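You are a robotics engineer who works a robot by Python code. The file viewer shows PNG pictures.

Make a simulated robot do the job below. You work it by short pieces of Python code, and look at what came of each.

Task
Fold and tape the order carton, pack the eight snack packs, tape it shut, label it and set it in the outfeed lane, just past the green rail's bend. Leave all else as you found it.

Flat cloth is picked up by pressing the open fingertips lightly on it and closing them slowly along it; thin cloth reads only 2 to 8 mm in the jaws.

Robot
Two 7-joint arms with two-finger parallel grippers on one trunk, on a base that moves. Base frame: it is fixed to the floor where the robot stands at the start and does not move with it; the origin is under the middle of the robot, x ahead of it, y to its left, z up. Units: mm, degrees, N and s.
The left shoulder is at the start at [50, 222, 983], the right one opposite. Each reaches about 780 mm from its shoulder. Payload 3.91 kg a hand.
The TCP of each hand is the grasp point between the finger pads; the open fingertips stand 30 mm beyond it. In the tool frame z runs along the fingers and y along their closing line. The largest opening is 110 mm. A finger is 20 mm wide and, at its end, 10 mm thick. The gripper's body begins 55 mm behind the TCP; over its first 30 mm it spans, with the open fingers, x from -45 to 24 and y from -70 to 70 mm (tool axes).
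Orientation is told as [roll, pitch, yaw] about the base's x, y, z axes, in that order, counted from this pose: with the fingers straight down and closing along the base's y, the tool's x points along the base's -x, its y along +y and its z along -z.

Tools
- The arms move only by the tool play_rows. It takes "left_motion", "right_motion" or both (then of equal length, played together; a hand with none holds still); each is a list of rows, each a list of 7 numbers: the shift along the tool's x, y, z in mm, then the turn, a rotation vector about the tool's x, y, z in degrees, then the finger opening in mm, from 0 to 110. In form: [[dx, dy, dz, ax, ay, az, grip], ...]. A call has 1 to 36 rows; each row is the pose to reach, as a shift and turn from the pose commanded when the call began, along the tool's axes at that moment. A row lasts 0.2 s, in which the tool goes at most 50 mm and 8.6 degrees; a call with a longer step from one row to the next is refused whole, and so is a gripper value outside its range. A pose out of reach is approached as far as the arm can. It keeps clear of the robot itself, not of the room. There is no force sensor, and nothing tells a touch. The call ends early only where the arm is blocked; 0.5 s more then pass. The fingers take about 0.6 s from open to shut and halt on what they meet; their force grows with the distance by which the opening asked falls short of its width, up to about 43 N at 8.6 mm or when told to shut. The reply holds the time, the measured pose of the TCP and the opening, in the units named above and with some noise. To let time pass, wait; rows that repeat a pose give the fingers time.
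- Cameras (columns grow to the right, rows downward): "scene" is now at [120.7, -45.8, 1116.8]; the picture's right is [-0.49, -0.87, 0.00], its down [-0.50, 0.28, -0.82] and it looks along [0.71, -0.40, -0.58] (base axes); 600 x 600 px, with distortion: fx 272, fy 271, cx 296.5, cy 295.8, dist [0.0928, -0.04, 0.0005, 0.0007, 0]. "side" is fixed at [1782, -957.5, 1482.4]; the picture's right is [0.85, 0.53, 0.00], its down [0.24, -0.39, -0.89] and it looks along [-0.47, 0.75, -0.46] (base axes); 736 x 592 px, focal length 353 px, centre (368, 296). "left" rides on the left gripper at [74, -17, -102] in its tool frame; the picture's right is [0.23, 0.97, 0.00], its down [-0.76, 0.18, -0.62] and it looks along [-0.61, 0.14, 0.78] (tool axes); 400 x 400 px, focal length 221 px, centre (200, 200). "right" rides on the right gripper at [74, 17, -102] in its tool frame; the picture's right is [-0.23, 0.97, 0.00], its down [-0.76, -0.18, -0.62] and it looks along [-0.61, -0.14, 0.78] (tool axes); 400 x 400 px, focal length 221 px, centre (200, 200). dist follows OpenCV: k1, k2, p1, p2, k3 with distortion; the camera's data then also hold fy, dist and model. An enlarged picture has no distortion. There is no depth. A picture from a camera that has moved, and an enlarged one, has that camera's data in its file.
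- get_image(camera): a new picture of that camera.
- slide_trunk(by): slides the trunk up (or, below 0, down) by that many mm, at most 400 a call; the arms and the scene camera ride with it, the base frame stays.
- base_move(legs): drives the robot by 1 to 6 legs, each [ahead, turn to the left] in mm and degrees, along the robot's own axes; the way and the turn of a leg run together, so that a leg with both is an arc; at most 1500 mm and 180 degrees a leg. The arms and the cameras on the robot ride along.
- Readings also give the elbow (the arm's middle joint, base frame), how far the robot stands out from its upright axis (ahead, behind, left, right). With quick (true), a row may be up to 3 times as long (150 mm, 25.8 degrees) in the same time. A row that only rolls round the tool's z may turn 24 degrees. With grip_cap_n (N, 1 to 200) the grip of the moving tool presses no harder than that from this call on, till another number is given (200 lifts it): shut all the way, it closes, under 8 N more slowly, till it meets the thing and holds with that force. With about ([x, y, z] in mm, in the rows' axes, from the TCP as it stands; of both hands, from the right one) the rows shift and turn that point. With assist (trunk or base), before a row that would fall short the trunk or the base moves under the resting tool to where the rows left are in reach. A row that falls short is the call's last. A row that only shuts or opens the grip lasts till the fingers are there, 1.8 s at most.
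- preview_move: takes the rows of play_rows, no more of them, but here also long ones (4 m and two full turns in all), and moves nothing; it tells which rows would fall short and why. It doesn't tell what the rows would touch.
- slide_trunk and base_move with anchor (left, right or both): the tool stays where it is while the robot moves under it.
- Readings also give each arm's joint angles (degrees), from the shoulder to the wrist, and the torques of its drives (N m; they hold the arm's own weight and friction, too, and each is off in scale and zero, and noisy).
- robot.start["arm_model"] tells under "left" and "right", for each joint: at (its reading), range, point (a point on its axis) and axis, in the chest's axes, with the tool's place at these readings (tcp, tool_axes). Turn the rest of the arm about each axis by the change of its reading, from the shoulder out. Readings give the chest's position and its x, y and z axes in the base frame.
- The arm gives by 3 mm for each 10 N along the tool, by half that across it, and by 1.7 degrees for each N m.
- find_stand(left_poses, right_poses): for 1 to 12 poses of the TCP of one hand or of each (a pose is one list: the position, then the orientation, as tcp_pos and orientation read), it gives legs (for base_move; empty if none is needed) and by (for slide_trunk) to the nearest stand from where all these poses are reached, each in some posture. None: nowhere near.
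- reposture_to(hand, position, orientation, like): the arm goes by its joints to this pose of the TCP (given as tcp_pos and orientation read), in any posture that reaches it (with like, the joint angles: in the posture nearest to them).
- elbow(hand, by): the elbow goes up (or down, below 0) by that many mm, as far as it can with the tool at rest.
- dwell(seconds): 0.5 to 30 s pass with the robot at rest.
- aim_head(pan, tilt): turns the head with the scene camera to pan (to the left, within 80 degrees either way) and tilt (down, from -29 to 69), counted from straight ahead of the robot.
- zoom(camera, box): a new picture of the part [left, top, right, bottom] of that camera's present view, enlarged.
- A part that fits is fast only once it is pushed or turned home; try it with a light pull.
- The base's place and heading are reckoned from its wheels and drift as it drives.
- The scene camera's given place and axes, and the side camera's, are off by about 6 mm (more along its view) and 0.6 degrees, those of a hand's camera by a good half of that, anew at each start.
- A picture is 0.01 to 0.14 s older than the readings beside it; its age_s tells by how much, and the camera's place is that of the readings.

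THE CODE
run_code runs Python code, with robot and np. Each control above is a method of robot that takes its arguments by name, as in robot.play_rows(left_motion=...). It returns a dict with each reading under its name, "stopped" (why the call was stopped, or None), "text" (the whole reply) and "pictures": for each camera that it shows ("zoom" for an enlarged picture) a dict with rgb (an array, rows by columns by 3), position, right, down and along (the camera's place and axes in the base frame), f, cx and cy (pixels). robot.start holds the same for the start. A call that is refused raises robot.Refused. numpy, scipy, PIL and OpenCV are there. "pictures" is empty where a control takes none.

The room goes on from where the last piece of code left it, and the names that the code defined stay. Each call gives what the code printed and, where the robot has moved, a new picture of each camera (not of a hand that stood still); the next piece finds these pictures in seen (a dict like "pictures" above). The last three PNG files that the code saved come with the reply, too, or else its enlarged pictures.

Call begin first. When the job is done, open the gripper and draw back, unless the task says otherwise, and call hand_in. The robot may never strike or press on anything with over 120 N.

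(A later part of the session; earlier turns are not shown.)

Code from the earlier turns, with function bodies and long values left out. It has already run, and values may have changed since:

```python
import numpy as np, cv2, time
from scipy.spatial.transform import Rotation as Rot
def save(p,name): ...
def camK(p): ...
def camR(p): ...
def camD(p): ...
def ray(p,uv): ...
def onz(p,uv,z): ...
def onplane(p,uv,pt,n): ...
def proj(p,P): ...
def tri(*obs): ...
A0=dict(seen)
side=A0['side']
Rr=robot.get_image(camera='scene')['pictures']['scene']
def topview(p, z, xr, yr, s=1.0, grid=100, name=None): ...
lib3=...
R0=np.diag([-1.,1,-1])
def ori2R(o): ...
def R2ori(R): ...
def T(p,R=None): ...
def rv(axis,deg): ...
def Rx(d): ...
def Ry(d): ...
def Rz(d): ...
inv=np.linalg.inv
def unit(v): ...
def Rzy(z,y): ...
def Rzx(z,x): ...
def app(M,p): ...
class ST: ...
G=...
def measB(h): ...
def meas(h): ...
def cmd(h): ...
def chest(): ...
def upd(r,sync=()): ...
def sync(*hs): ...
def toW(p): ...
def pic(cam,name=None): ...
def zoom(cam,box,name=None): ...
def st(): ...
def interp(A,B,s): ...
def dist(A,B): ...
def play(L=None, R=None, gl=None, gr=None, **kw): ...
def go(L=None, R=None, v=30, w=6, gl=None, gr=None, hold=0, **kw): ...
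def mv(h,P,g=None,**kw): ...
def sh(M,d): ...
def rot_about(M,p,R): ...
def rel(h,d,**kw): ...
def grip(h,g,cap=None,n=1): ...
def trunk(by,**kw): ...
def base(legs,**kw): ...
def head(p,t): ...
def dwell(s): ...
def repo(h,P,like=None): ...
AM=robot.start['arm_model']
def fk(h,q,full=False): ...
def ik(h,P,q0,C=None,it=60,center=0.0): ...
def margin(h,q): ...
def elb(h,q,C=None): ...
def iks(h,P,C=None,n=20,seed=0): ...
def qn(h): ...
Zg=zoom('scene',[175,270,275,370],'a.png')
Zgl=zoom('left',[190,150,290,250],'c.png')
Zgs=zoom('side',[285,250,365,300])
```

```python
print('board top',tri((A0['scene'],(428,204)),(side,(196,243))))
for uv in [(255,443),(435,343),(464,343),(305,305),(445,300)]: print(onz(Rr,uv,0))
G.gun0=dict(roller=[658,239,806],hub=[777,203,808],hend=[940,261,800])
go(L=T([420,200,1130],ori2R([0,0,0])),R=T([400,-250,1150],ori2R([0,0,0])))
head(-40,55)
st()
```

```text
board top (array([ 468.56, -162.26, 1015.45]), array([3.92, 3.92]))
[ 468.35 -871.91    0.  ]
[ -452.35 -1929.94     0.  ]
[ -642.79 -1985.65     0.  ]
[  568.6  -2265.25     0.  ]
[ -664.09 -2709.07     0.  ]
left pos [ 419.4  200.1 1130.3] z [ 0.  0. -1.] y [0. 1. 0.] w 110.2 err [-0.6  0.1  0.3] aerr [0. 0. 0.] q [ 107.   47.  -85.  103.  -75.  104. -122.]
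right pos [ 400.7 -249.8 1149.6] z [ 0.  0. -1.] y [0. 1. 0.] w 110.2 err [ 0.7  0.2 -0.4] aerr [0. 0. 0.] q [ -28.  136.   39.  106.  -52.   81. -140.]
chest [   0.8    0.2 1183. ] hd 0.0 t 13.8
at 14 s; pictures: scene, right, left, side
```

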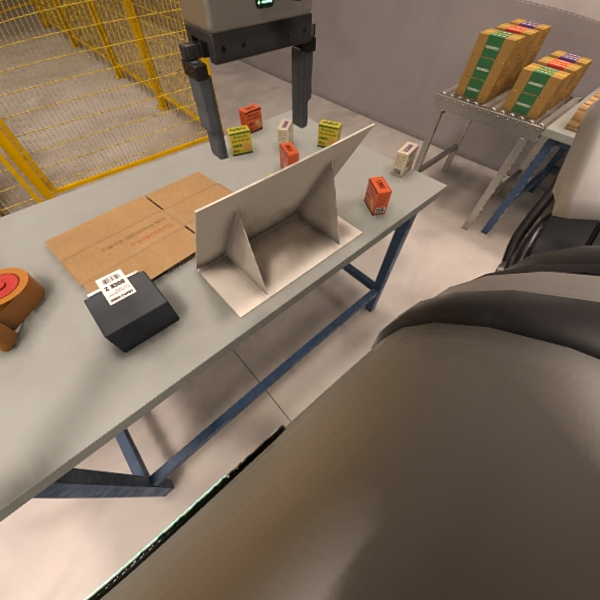

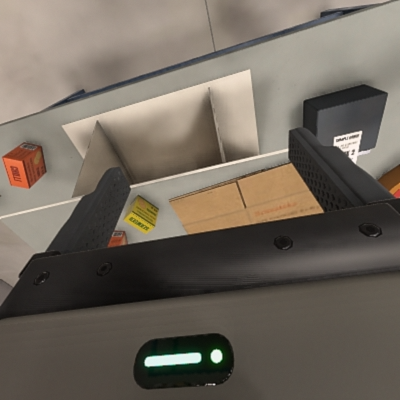

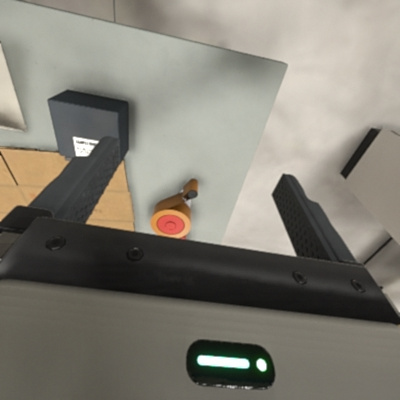

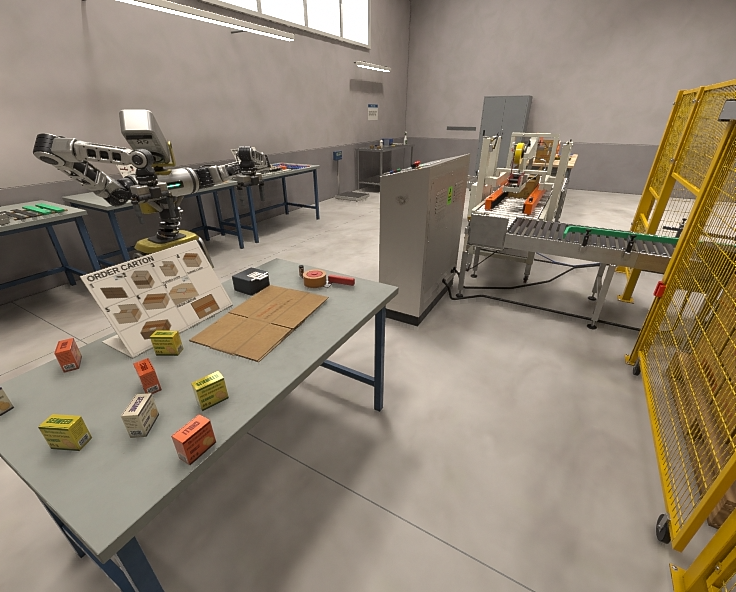

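```python
r=base([[0,-90],[760,0],[0,92]]);head(0,50);st();print(G.r['stands out'],G.r['robot x, y, heading'])
```

```text
left pos [ 431.9 -541.  1130.5] z [ 0.  0. -1.] y [-0.03  1.    0.  ] w 110.2 err [-0.1  0.  -0.1] aerr [0. 0. 0.] q [ 107.   47.  -85.  103.  -75.  104. -122.]
right pos [ 427.2 -992.  1149.6] z [ 0. -0. -1.] y [-0.03  1.   -0.  ] w 110.2 err [0.  0.2 0.1] aerr [0. 0. 0.] q [ -28.  136.   39.  106.  -52.   81. -141.]
chest [  18.9 -752.6 1183.3] hd 1.7 t 27.1
[466.0, 293.0, 491.0, 494.0] [19.0, -754.1, 1.8]
at 27 s; pictures: scene, right, left, side
```

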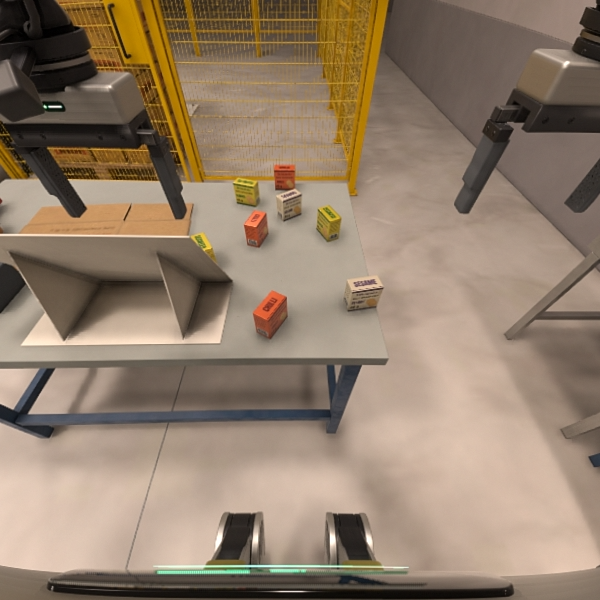

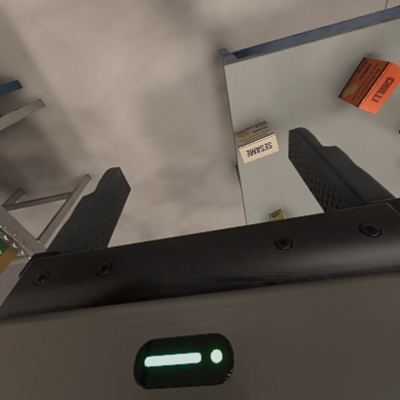

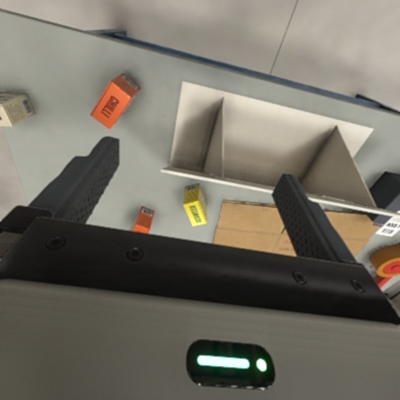

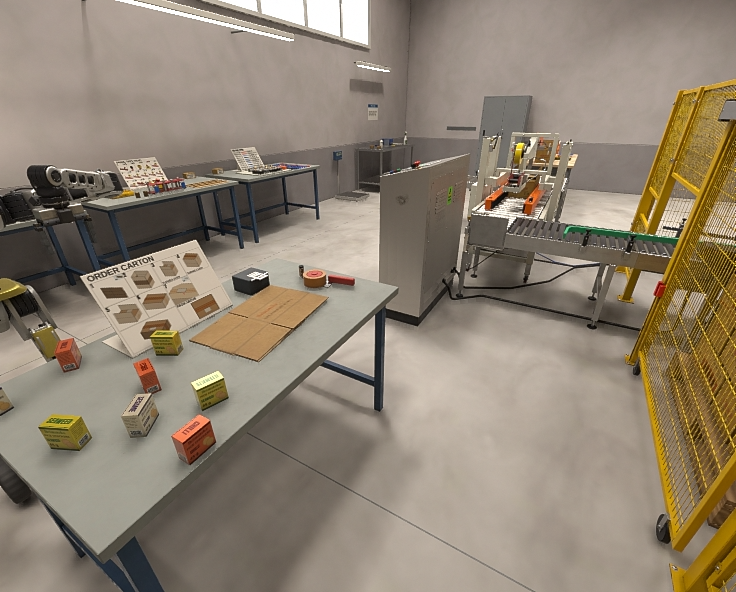

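```python
A2={k:toW(v) for k,v in seen.items()}
Z1=zoom('scene',[240,230,400,390],'a.png')
Z2=zoom('left',[0,40,150,190],'b.png')
Z3=zoom('right',[220,20,400,200],'c.png')
```

```text
at 27 s; pictures: a.png, b.png, c.png
```

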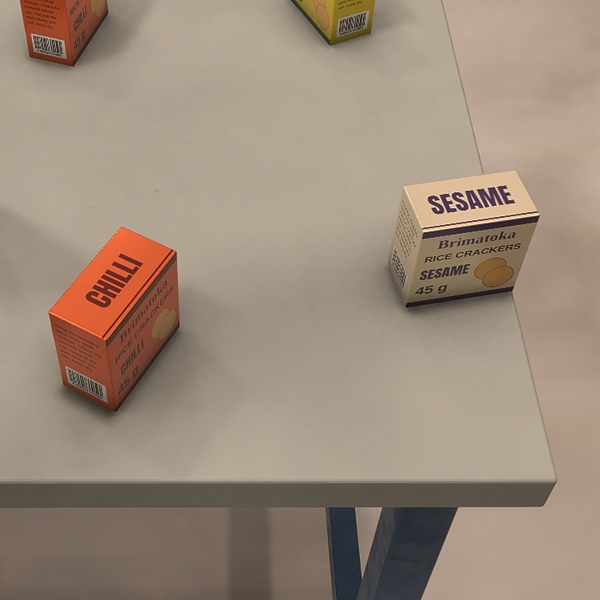

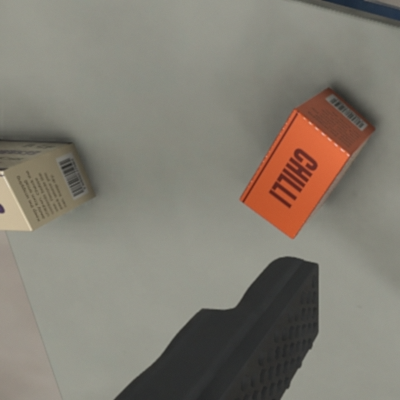

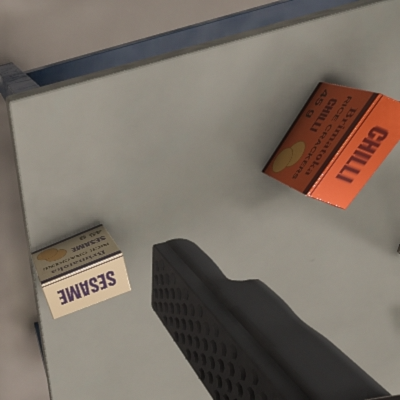

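```python
P={}
P['c_nr']=tri((Z1,(106,343)),(Z2,(294,109)),(Z3,(381,93)))
P['c_fr']=tri((Z1,(177,252)),(Z2,(240,200)),(Z3,(305,194)))
P['c_fl']=tri((Z1,(122,227)),(Z2,(293,238)),(Z3,(345,209)))
P['c_nl']=tri((Z1,(49,312)),(Z2,(351,156)))
P['c_nr_bot']=tri((Z1,(115,412)),(Z2,(329,87)),(Z3,(321,82)))
P['c_fr_bot']=tri((Z1,(180,325)),(Z3,(262,171)))
P['s_nl']=tri((Z1,(421,228)),(Z3,(122,251)),(Z2,(3,174)))
P['s_nr']=tri((Z1,(540,212)),(Z3,(41,283)))
P['s_fr']=tri((Z1,(516,171)),(Z3,(54,319)))
P['s_fl']=tri((Z1,(403,186)),(Z3,(131,289)),(Z2,(32,231)))
P['s_nl_bot']=tri((Z1,(406,308)),(Z3,(102,223)),(Z2,(73,143)))
P['tab']=tri((Z1,(556,482)),(Z3,(7,99)))
for k,v in P.items(): print(k,v)
n=np.linalg.norm
print(n(P['c_nr'][0]-P['c_fr'][0]),n(P['c_fl'][0]-P['c_fr'][0]),n(P['s_nr'][0]-P['s_nl'][0]),n(P['s_fl'][0]-P['s_nl'][0]))
```

```text
c_nr (array([ 463.14, -680.49,  830.18]), array([3.47, 2.45, 1.96]))
c_fr (array([ 529.69, -716.04,  827.81]), array([2.26, 1.8 , 1.15]))
c_fl (array([ 547.75, -681.46,  828.94]), array([2.61, 0.92, 1.93]))
c_nl (array([ 484.93, -646.68,  823.73]), array([1.18, 1.18]))
c_nr_bot (array([ 463.56, -679.99,  754.74]), array([2.57, 1.38, 1.79]))
c_fr_bot (array([ 528.67, -715.79,  754.02]), array([1.72, 1.72]))
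s_nl (array([ 550.76, -863.44,  828.49]), array([1.15, 1.4 , 2.49]))
s_nr (array([ 565.83, -937.21,  827.31]), array([0.35, 0.35]))
s_fr (array([ 606.87, -928.98,  823.29]), array([2.35, 2.35]))
s_fl (array([ 588.42, -855.56,  827.41]), array([2.53, 1.03, 2.  ]))
s_nl_bot (array([ 550.13, -864.61,  751.49]), array([2.82, 1.28, 2.32]))
tab (array([ 425.38, -942.43,  746.1 ]), array([0.81, 0.81]))
75.49504950058832 39.0292642145415 75.30692792500841 38.49271634384771
at 27 s; pictures: none, as the robot has not moved
```

```python
bc=onz(A2['scene'],(190,236),1012);print(bc)
def segd(p,a,b):
    t=np.clip((p-a)@(b-a)/((b-a)@(b-a)),0,1);return np.linalg.norm(p-a-t*(b-a))
PL=T([506,-681,815],ori2R([0,0,-28]));PR=T([578,-896,815],ori2R([0,0,-78.5]))
for dz in(0,-80):
  C=sh(chest(),[0,0,dz])
  for h,Pp in(('left',PL),('right',PR)):
    q,d,a=ik(h,Pp,qn(h),C)
    for qq in [q]+iks(h,Pp,C,n=10)[:3]:
        pts=app(C,fk(h,qq,True)[1])
        print(dz,h,qq.round(0),round(d,1),margin(h,qq).round(0),pts[3].round(0),segd(bc,pts[3],pts[5]).round(0))
```

```text
[ 499.3  -565.29 1012.  ]
0 left [  54.   13.  -67.   70. -127.   90. -159.] 0.0 13.0 [ 305. -475. 1018.] 76.0
0 left [ 56.  13. -70.  70.  56. -88.  22.] 0.0 27.0 [ 309. -471. 1026.] 74.0
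0 left [  73.   15.  -98.   70. -102.   73. -151.] 0.0 21.0 [ 339. -463. 1093.] 69.0
0 left [ 31. -23.  -1.  70. 160. 103. 159.] 0.0 0.0 [ 224. -641.  959.] 114.0
0 right [-66. 147.  38.  73. -60.  45. -61.] 199.8 0.0 [  320. -1118.  1273.] 487.0
0 right [  76.   20. -102.   55.  -92.   69.  -63.] 199.8 43.0 [  355. -1047.  1109.] 340.0
0 right [  68.   20.  -85.   55. -105.   76.  -64.] 199.8 39.0 [  345. -1049.  1079.] 340.0
0 right [ 62.  19. -72.  55.  64. -82. 114.] 199.8 33.0 [  336. -1044.  1056.] 340.0
-80 left [  63.   16.  -68.   78. -118.   97. -154.] 0.0 18.0 [ 324. -459.  978.] 70.0
-80 left [  81.   18.  -96.   78.  -96.   80. -148.] 0.0 24.0 [ 345. -447. 1058.] 61.0
-80 right [-66. 147.  45.  73. -62.  56. -61.] 137.5 0.0 [  321. -1116.  1195.] 452.0
-80 right [  86.   24. -103.   64.  -87.   75.  -60.] 137.5 40.0 [  357. -1067.  1078.] 340.0
-80 right [ 78.  24. -88.  64. -99.  83. -60.] 137.5 32.0 [  351. -1070.  1045.] 340.0
-80 right [ 69.  23. -71.  64.  69. -90. 118.] 137.5 25.0 [  344. -1065.  1010.] 340.0
at 27 s; pictures: none, as the robot has not moved
```

```python
for uv in [(505,337),(562,435),(592,465),(354,195),(500,160),(333,433)]: print(uv,onz(A2['scene'],uv,0))
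head(-55,35);p=pic('scene','a.png');B1=p
head(0,50)
```

```text
(505, 337) [  970.75 -1834.57     0.  ]
(562, 435) [  495.77 -1848.72     0.  ]
(592, 465) [  386.5 -1906.      0. ]
(354, 195) [ 2408.19 -1193.12     0.  ]
(500, 160) [ 3049.94 -2685.35     0.  ]
(333, 433) [ 458.82 -896.85    0.  ]
at 30 s; pictures: scene, side, a.png
```

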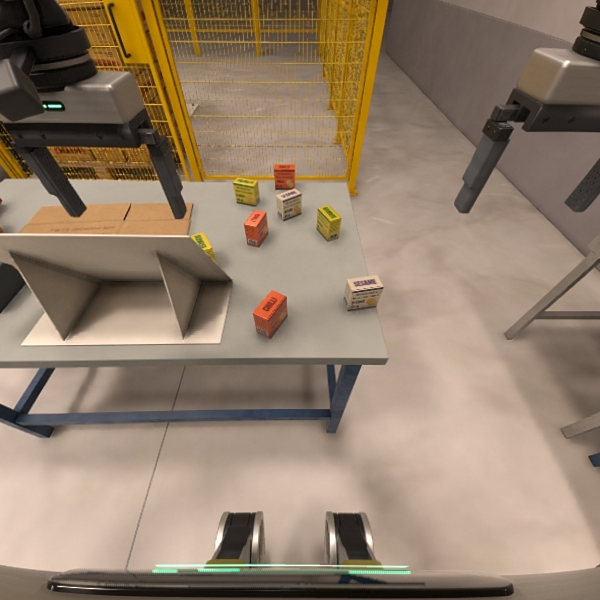

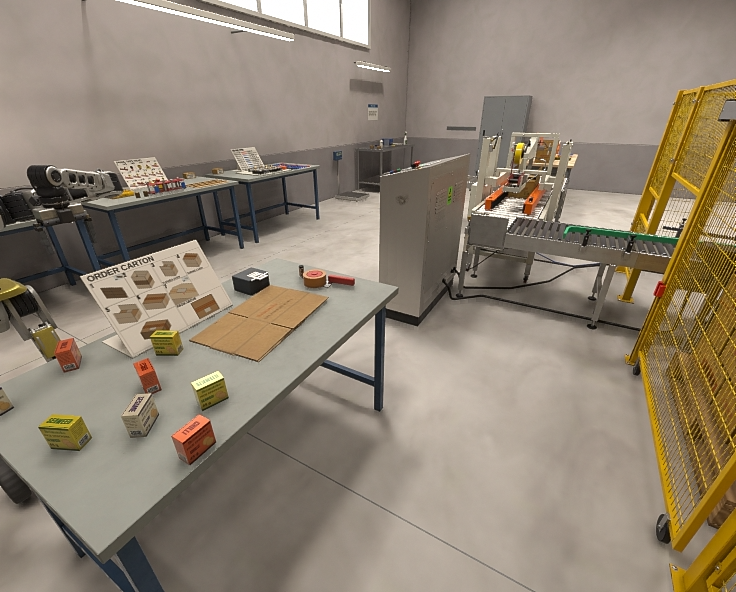

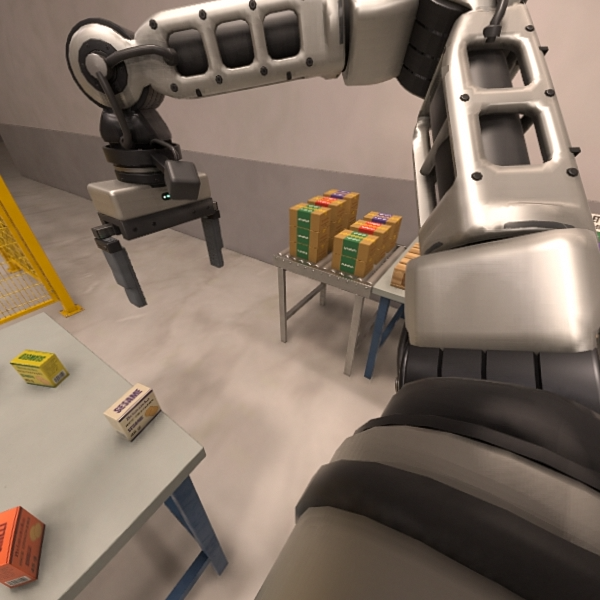

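```python
def rpose():
    x,y,hd=G.r['robot x, y, heading'];M=inv(G.W)@T([x,y,0],Rz(hd));return M[0,3],M[1,3],np.degrees(np.arctan2(M[1,0],M[0,0]))
def wrap(a): return (a+180)%360-180
def drive(x,y,hd=None,back=False):
    x0,y0,h0=rpose();d=np.hypot(x-x0,y-y0);a=np.degrees(np.arctan2(y-y0,x-x0))
    if back: a+=180;d=-d
    legs=[]
    if abs(wrap(a-h0))>0.5: legs.append([0,wrap(a-h0)])
    while abs(d)>1400: legs.append([np.sign(d)*1000,0]);d-=np.sign(d)*1000
    legs.append([d,0])
    if hd is not None and abs(wrap(hd-a))>0.5: legs.append([0,wrap(hd-a)])
    r=base(legs);print('robot',np.round(rpose(),1),G.r['stands out']);return r
drive(30,-1350,2)
drive(680,-1330,92)
st()
```

```text
robot [   37.  -1341.2     1. ] [467.0, 293.0, 490.0, 495.0]
robot [  673.3 -1336.7    89.3] [467.0, 293.0, 490.0, 495.0]
left pos [ 480.2 -915.2 1129. ] z [ 0.  0. -1.] y [-1.    0.01  0.  ] w 110.2 err [0. 0. 0.] aerr [0. 0. 0.] q [ 107.   47.  -85.  103.  -75.  104. -122.]
right pos [ 929.1 -941.  1150.1] z [ 0.  0. -1.] y [-1.    0.01  0.  ] w 110.2 err [0. 0. 0.] aerr [0. 0. 0.] q [ -28.  136.   39.  106.  -52.   81. -140.]
chest [  674.2 -1338.6  1183.2] hd 89.4 t 48.9
at 49 s; pictures: scene, right, left, side
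```

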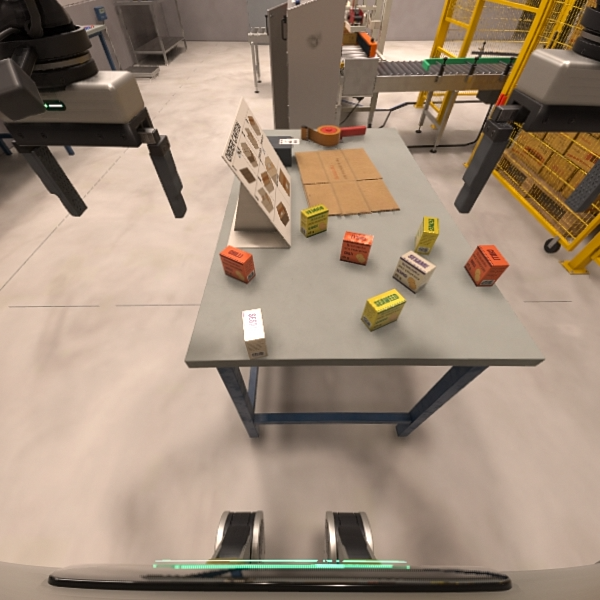

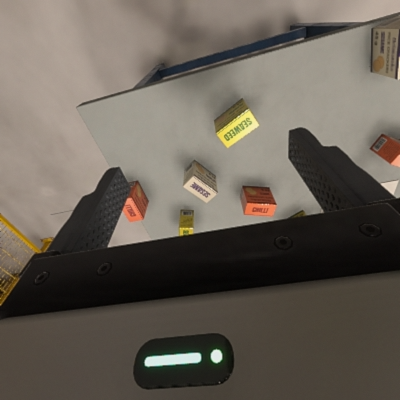

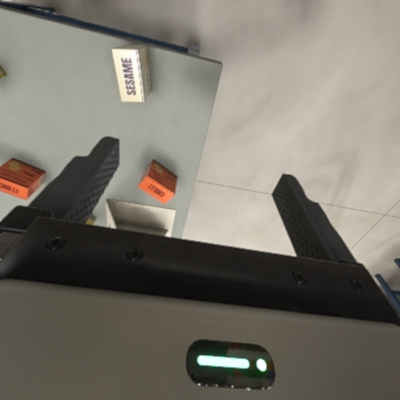

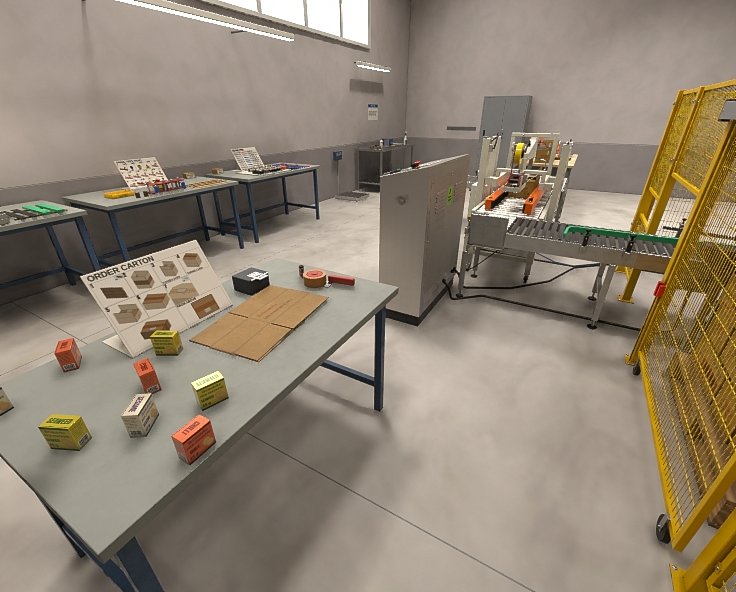

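```python
base([[120,0]]);print(rpose())
trunk(-60);print(G.r['stands out'])
Z1=zoom('scene',[170,170,570,570])
topview(Z1,827,(400,1200),(-1000,-400),1.25,grid=50,name='a.png')
```

```text
(np.float64(673.6), np.float64(-1218.6), np.float64(89.30000000000001))
[467.0, 293.0, 490.0, 495.0]
at 52 s; pictures: scene, right, left, side, a.png
```

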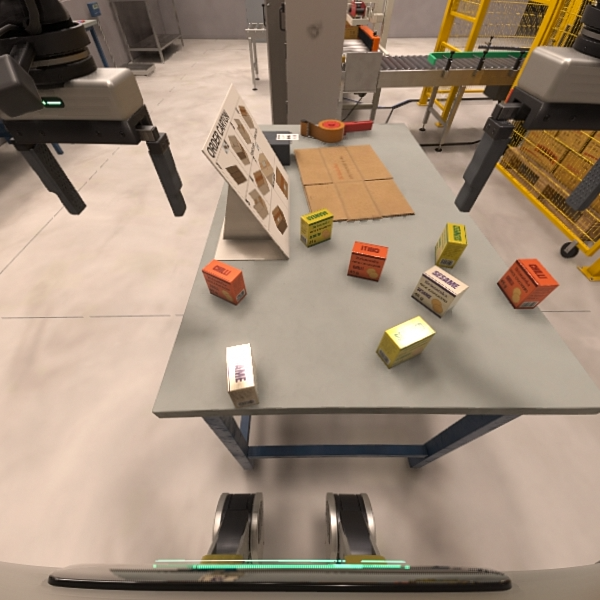

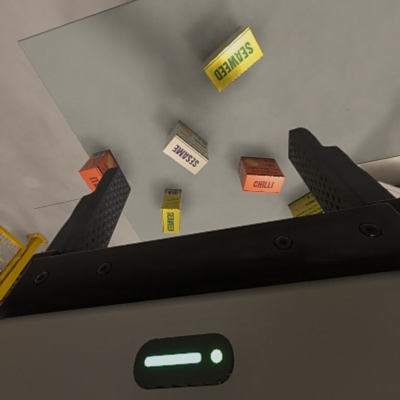

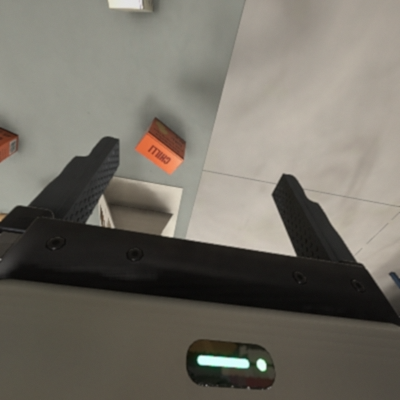

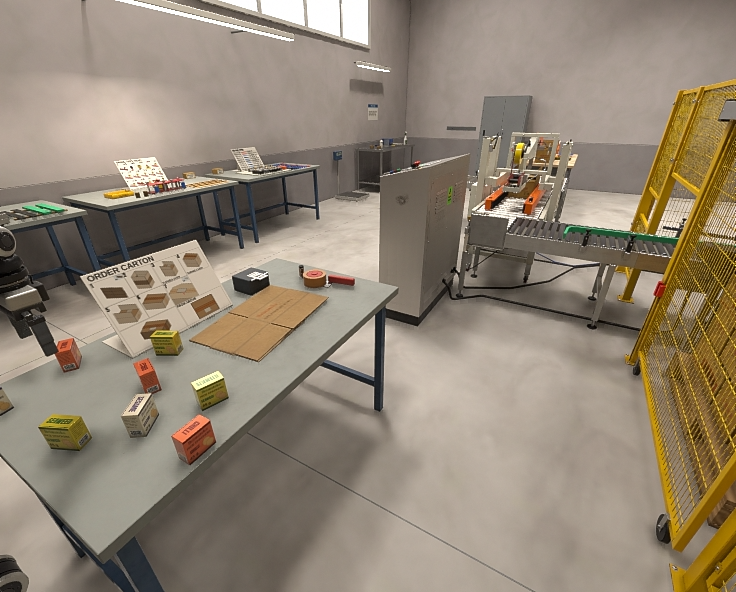

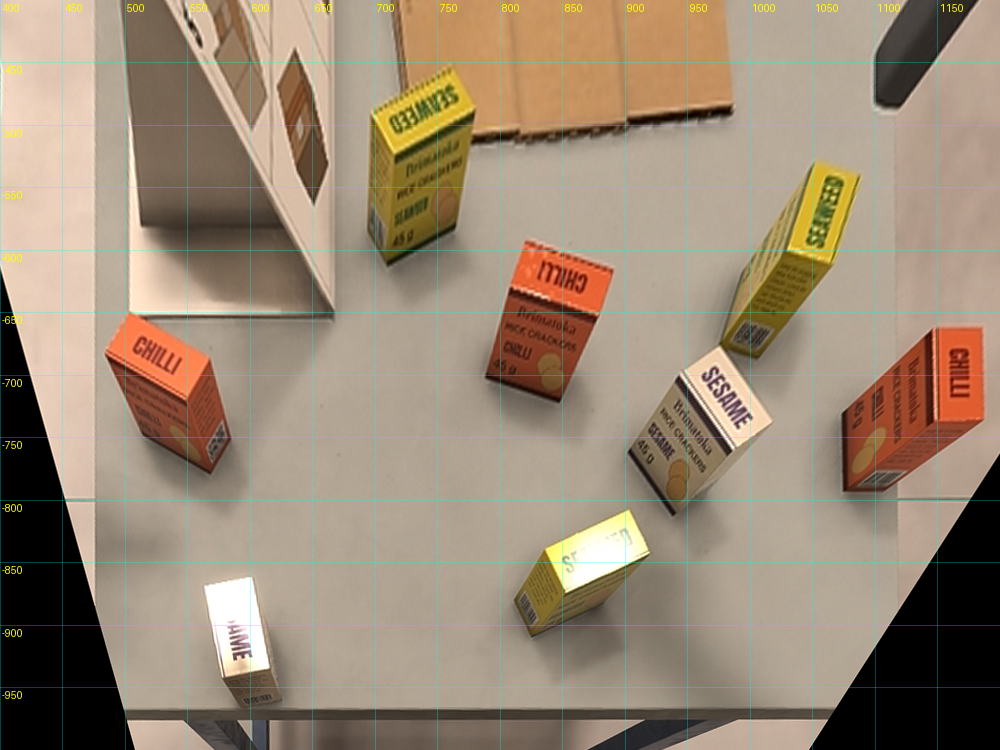

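```python
def pred(h,poses,q0=None,C=None,v=40,w=8,verbose=True):
    q=qn(h) if q0 is None else np.array(q0);cur=(chest() if C is None else C)@fk(h,q);worst=0;mm=99
    for Pp in poses:
        d,a=dist(cur,Pp);n=max(1,int(np.ceil(d/v)),int(np.ceil(a/w)))
        for i in range(n):
            q,dd,aa=ik(h,interp(cur,Pp,(i+1)/n),q,C);worst=max(worst,dd,aa);mm=min(mm,margin(h,q))
        cur=Pp
        if verbose: print(h,q.round(0),'err %.1f'%worst,'minmargin %.0f'%mm,'elb',elb(h,q,C).round(0))
    return q,worst,mm
PL=T([527,-685,810],ori2R([0,0,151.5]))
pred('left',[sh(PL,[0,-20,120]),PL])
PR=T([590,-902,810],ori2R([0,0,100.7]))
pred('right',[sh(PR,[0,0,120]),PR])
mv('left',sh(PL,[0,-10,110]),g=80);st()
topview(pic('left'),827,(430,630),(-780,-600),3,grid=20,name='a.png')
```

```text
left [  77.   30.  -70.   82. -103.  101.  -69.] err 0.0 minmargin 12 elb [ 324. -904. 1069.]
left [  58.   22.  -57.   70. -125.   96.  -80.] err 0.0 minmargin 12 elb [ 362. -921.  980.]
right [-66. 147.  76. 114. -79.  69. -86.] err 187.7 minmargin 0 elb [1048. -934. 1223.]
right [-66. 147.  63. 116. -95.  56. -77.] err 246.0 minmargin 0 elb [1049. -933. 1219.]
left pos [ 527.5 -693.4  919.3] z [-0.01 -0.   -1.  ] y [-0.48 -0.88  0.01] w 79.9 err [ 0.5  1.6 -0.7] aerr [-0.2  0.3  0. ] q [ 91.  30. -94.  79. -88.  87. -69.]
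right pos [ 930.8 -822.  1090. ] z [ 0.  0. -1.] y [-1.    0.01  0.  ] w 110.2 err [ 0.1 -0.7  0.7] aerr [0. 0. 0.] q [ -28.  136.   39.  106.  -52.   81. -140.]
chest [  676.  -1219.1  1122.1] hd 89.3 t 54.7
at 55 s; pictures: scene, left, side, a.png
```

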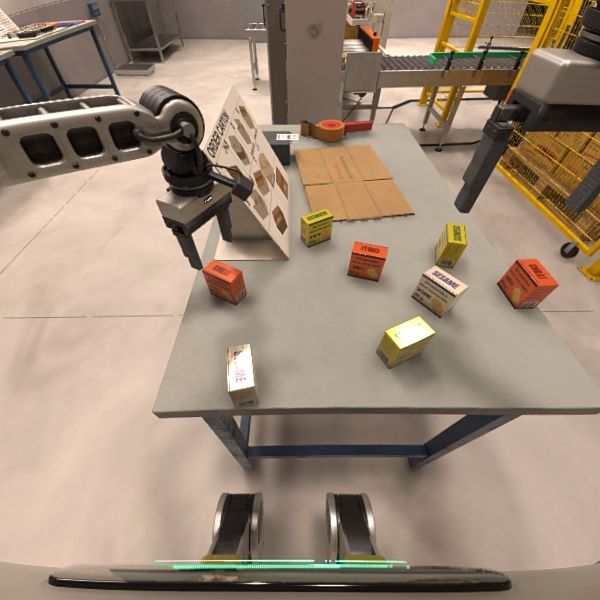

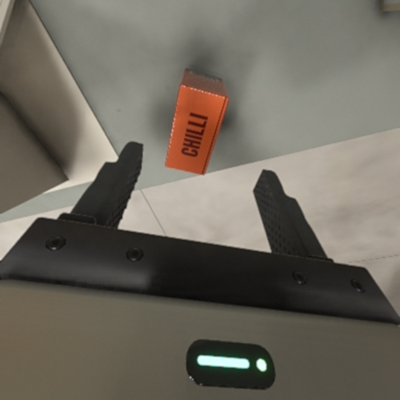

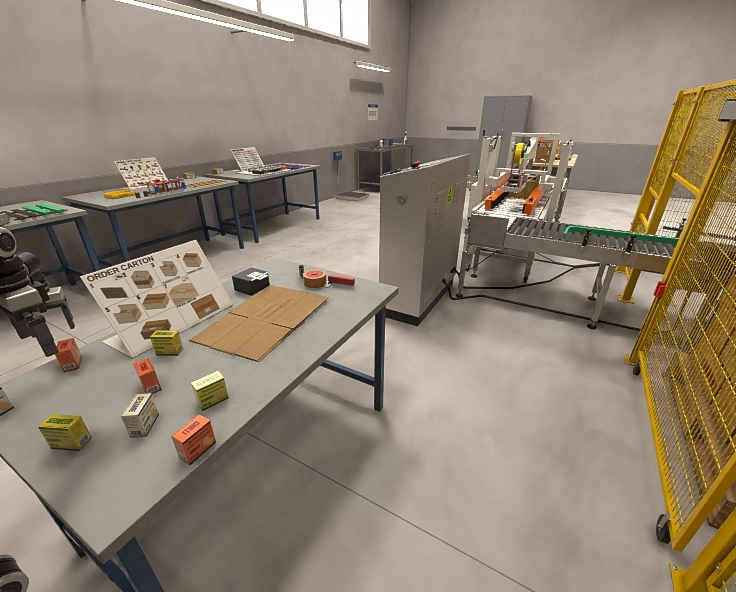

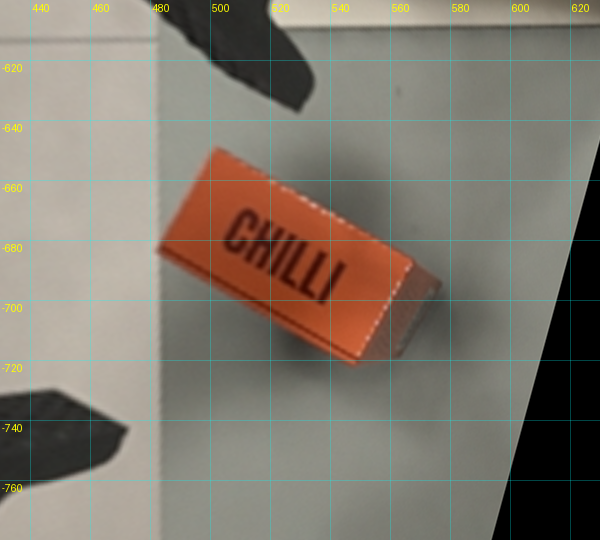

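```python
PL=T([525,-685,810],ori2R([0,0,150.5]))
mv('left',[sh(PL,[0,0,60]),PL],v=20)
print(grip('left',0,cap=15))
mv('left',[sh(PL,[0,-10,100]),T([450,-800,1000],ori2R([0,0,120]))],v=25)
Pq=T([850,-830,1030],ori2R([0,0,95]))
for q in iks('right',Pq)[:4]: print(q.round(0),margin('right',q),elb('right',q))
try:
    repo('right',Pq,like=[105,45,-90,105,-75,95,-115])
except Exception as e: print(e)
st()
pred('right',[sh(PR,[0,0,120]),PR])
```

```text
39.6
[ 107.   46.  -92.  113.  -75.   95. -119.] 20.194470610826684 [1103.8  -964.57 1190.8 ]
[-46. 140.  55. 113. 119. -75.  53.] 6.7048609630810745 [1078.99 -993.39 1284.74]
left pos [ 451.9 -799.3  997.8] z [-0.01  0.   -1.  ] y [-0.87 -0.5   0.01] w 39.6 err [ 1.9  0.7 -2.2] aerr [0.  0.4 0.1] q [ 99.  55. -90. 110. -82.  96. -94.]
right pos [ 851.9 -829.5 1029.3] z [-0.  0. -1.] y [-1.   -0.09  0.  ] w 110.2 err [0. 0. 0.] aerr [0. 0. 0.] q [ 102.   46.  -86.  113.  -77.   98. -118.]
chest [  675.8 -1217.7  1126.2] hd 89.3 t 67.1
right [ 84.  -1. -86.  99. -95.  95. -91.] err 0.0 minmargin 17 elb [ 877. -874. 1098.]
right [  66.   -1.  -92.   94. -114.   90.  -96.] err 0.0 minmargin 17 elb [ 879. -898. 1007.]
at 67 s; pictures: scene, right, left, side
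```

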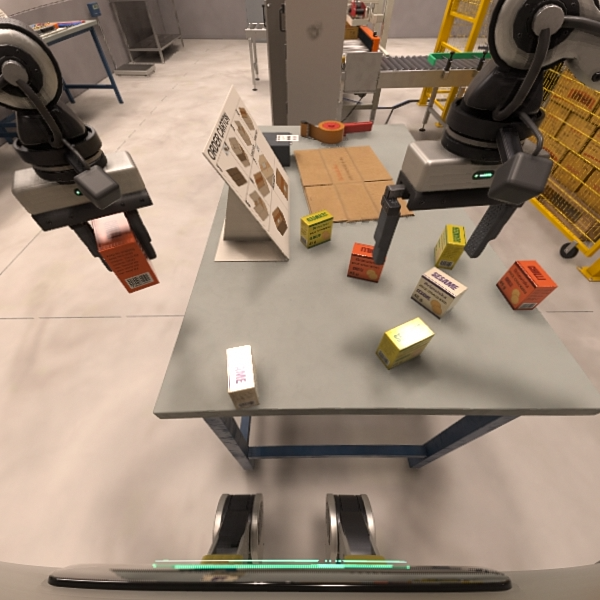

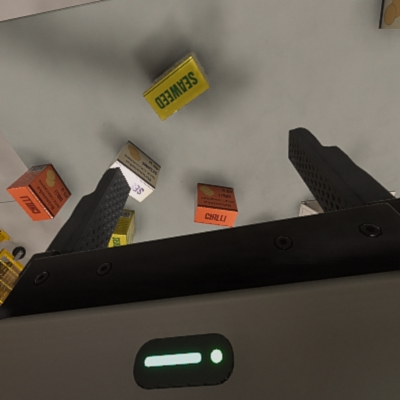

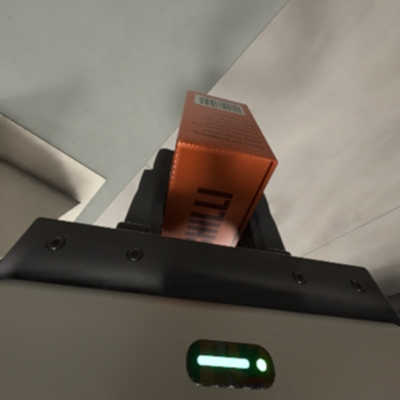

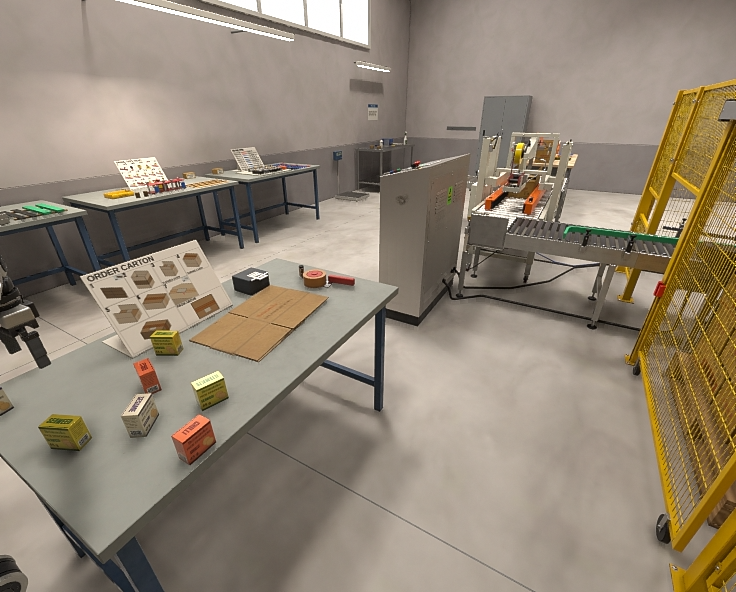

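```python
mv('left',T([360,-840,1030],ori2R([0,0,92])))
mv('right',sh(PR,[0,0,110]),g=80)
topview(pic('right'),827,(500,700),(-990,-810),3,grid=20,name='a.png');st()
```

```text
left pos [ 361.8 -839.4 1026.4] z [ 0. -0. -1.] y [-1.   -0.04 -0.  ] w 39.6 err [ 1.8  0.6 -3.6] aerr [-0.1 -0.   0.1] q [ 101.   72.  -85.  114.  -80.  103. -133.]
right pos [ 588.3 -902.2  920.6] z [-0.   -0.01 -1.  ] y [-0.98 -0.19  0.  ] w 80.2 err [-1.7 -0.2  0.6] aerr [-0.3  0.   0.1] q [ 92.  -2. -95.  99. -89.  85. -91.]
chest [  676.5 -1217.7  1127.2] hd 89.3 t 71.0
at 71 s; pictures: scene, right, left, side, a.png
```

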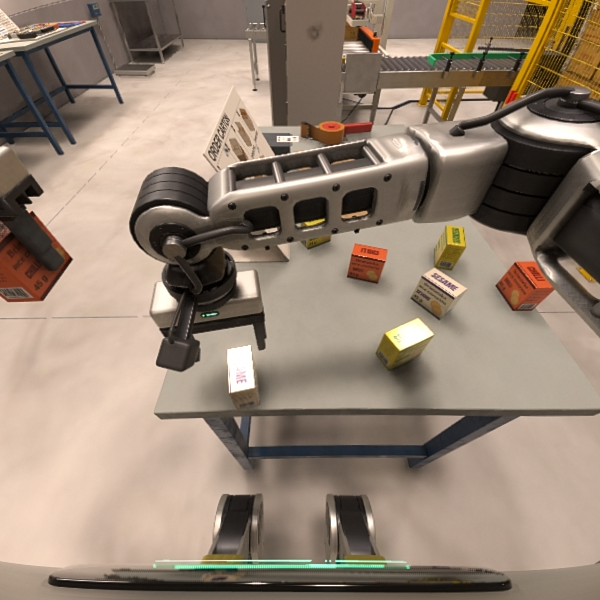

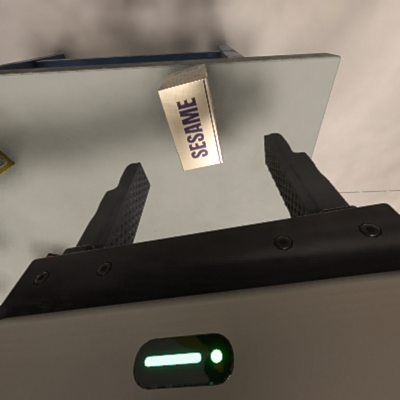

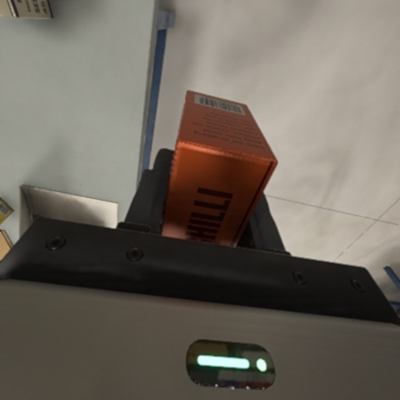

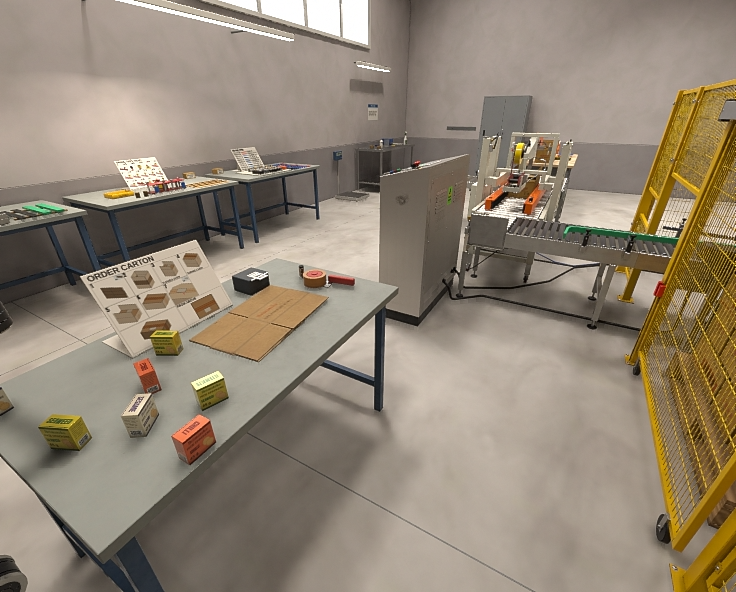

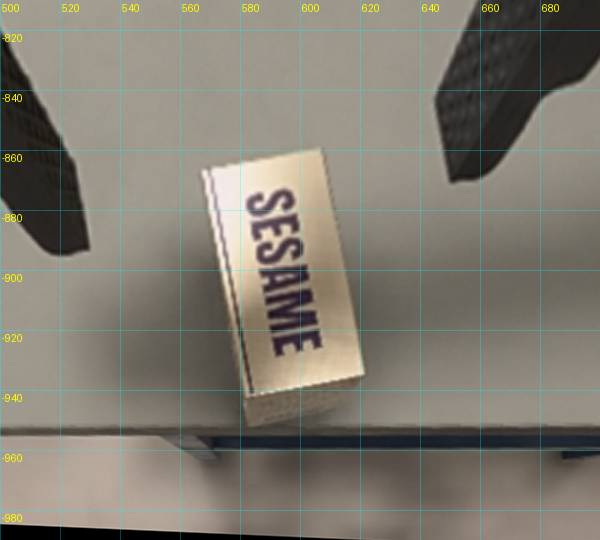

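```python
sync()
PR=T([593,-901,810],ori2R([0,0,100.7]))
mv('right',[sh(PR,[0,0,60]),PR],v=20)
print(grip('right',0,cap=15))
mv('right',[sh(PR,[0,0,100]),T([870,-830,1030],ori2R([0,0,90]))],v=30)
mv('left',T([480,-830,1030],ori2R([0,0,90])))
trunk(60)
base([[-130,0],[0,-89]]);print(rpose());head(10,35);st()
```

```text
39.8
(np.float64(675.2), np.float64(-1351.2), np.float64(0.9))
left pos [ 1056.1 -1139.6  1090.8] z [ 0.  0. -1.] y [-0.03  1.    0.  ] w 39.6 err [0.1 0.  0. ] aerr [0. 0. 0.] q [ 103.   53.  -87.  115.  -77.   99. -116.]
right pos [ 1067.8 -1530.8  1089.8] z [ 0.01  0.   -1.  ] y [-0.03  1.    0.  ] w 39.8 err [-0.2 -0.1  0.1] aerr [0.  0.  0.1] q [ 104.   50.  -88.  114.  -77.   98. -116.]
chest [  673.3 -1348.1  1187.3] hd 1.0 t 88.0
at 88 s; pictures: scene, right, left, side
```

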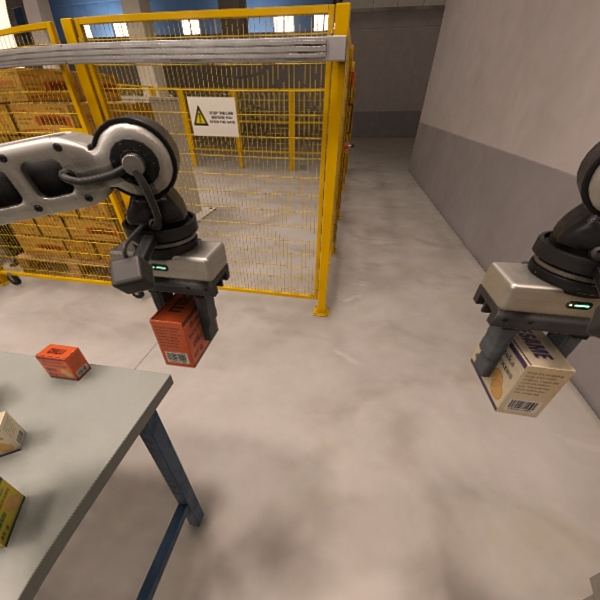

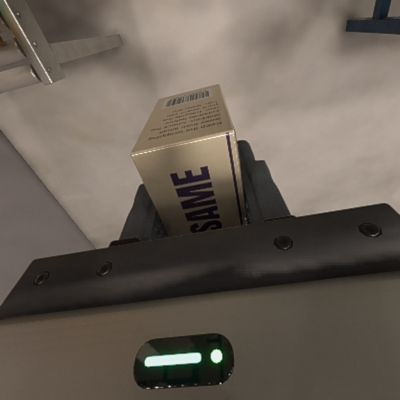

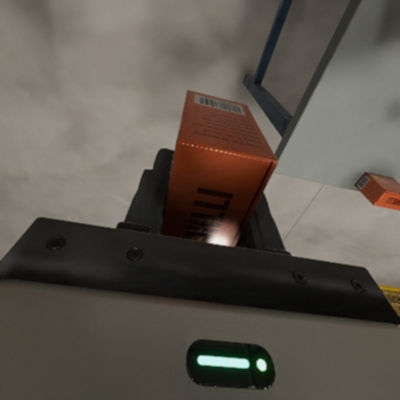

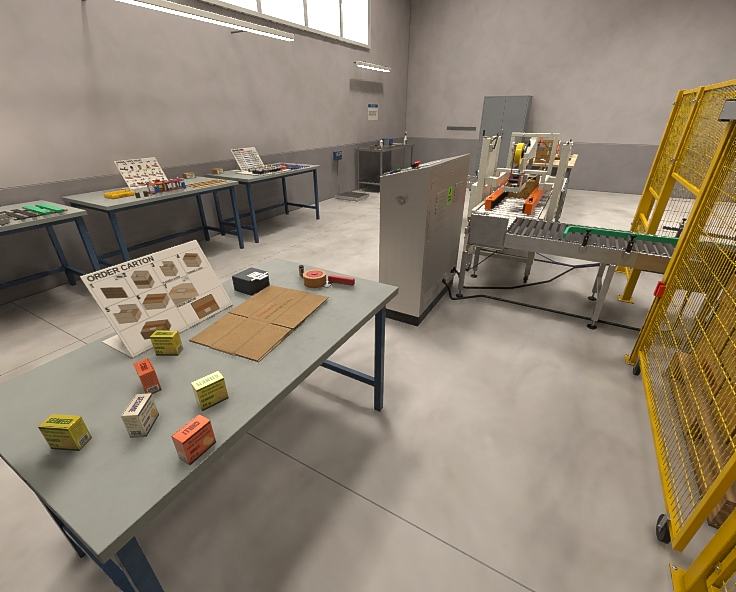

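```python
drive(1630,-1350)
drive(1630,-750,180)
head(0,48)
```

```text
robot [ 1628.8 -1347.8     0.7] [436.0, 293.0, 508.0, 499.0]
robot [1640.1 -761.4  177.7] [435.0, 293.0, 508.0, 499.0]
at 105 s; pictures: scene, right, left, side
```

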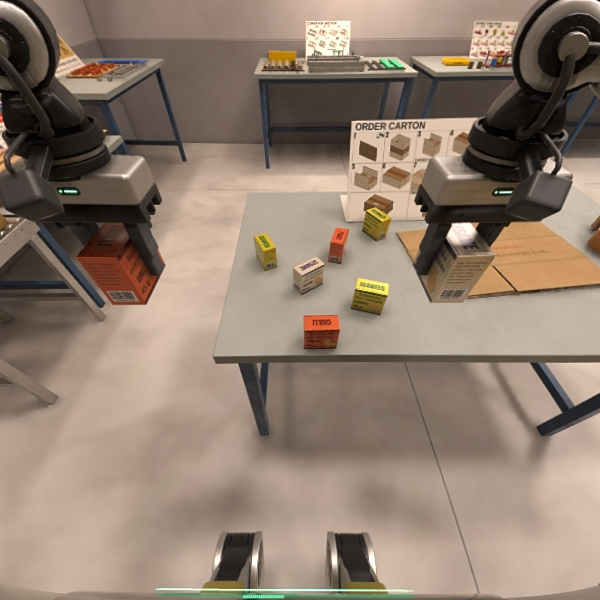

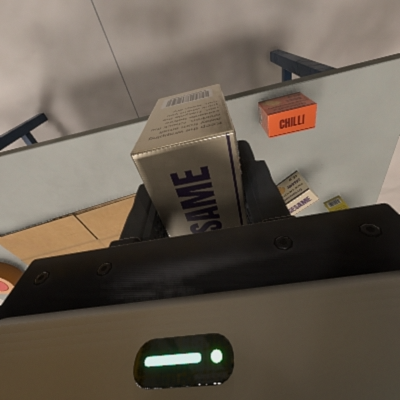

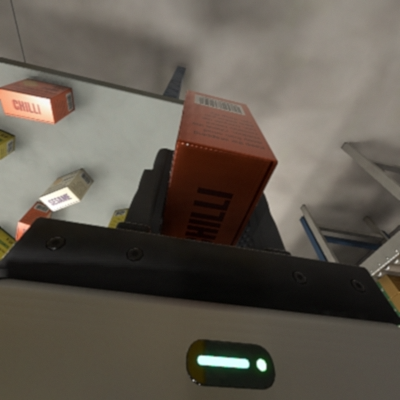

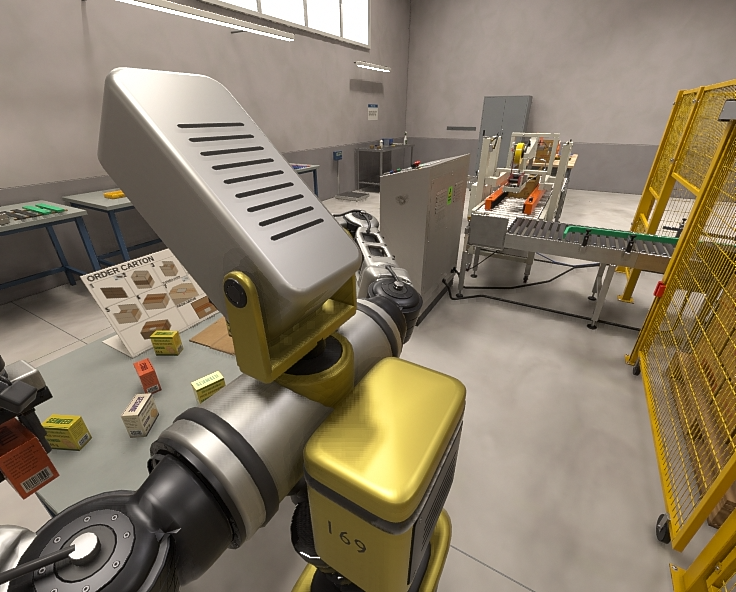

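```python
p=seen['scene']
a=onz(p,(214,357.5),750);b=onz(p,(247.5,193),750);c=onz(p,(595,356),750)
print(a,b,c)
ey=unit(a-c);ang=np.degrees(np.arctan2(ey[1],ey[0]))-90;print(ang,np.degrees(np.arctan2(*(b-a)[1::-1])))
G.W=T(a,Rz(ang))
print(rpose())
x,y,hd=rpose()
base([[0,-hd],[-x-260,0]]);print(rpose(),G.r['stands out'])
trunk(-60)
Z1=zoom('scene',[100,130,550,580])
topview(Z1,77,(-50,600),(-600,50),1.3,grid=50,name='a.png');st()
```

```text
[1199.97 -925.59  750.  ] [ 448.36 -910.07  750.  ] [1222.51  -93.01  750.  ]
-181.55099627238496 178.8169321265628
(np.float64(-435.4271805962678), np.float64(-176.03793926116066), np.float64(-0.8490037276150496))
(np.float64(-255.62249713857636), np.float64(-177.4717477140008), np.float64(0.2509962723849581)) [435.0, 293.0, 508.0, 499.0]
left pos [122.6  25.6 282. ] z [ 0.  0. -1.] y [-0.02  1.    0.  ] w 39.6 err [0. 0. 0.] aerr [0. 0. 0.] q [ 103.   53.  -86.  115.  -77.   99. -116.]
right pos [ 129.1 -364.5  281.6] z [ 0.01  0.   -1.  ] y [-0.01  1.    0.  ] w 39.8 err [0. 0. 0.] aerr [0. 0. 0.] q [ 104.   50.  -88.  114.  -77.   98. -116.]
chest [-262.6 -178.4  376.4] hd 0.2 t 108.6
at 109 s; pictures: scene, right, left, side, a.png
```

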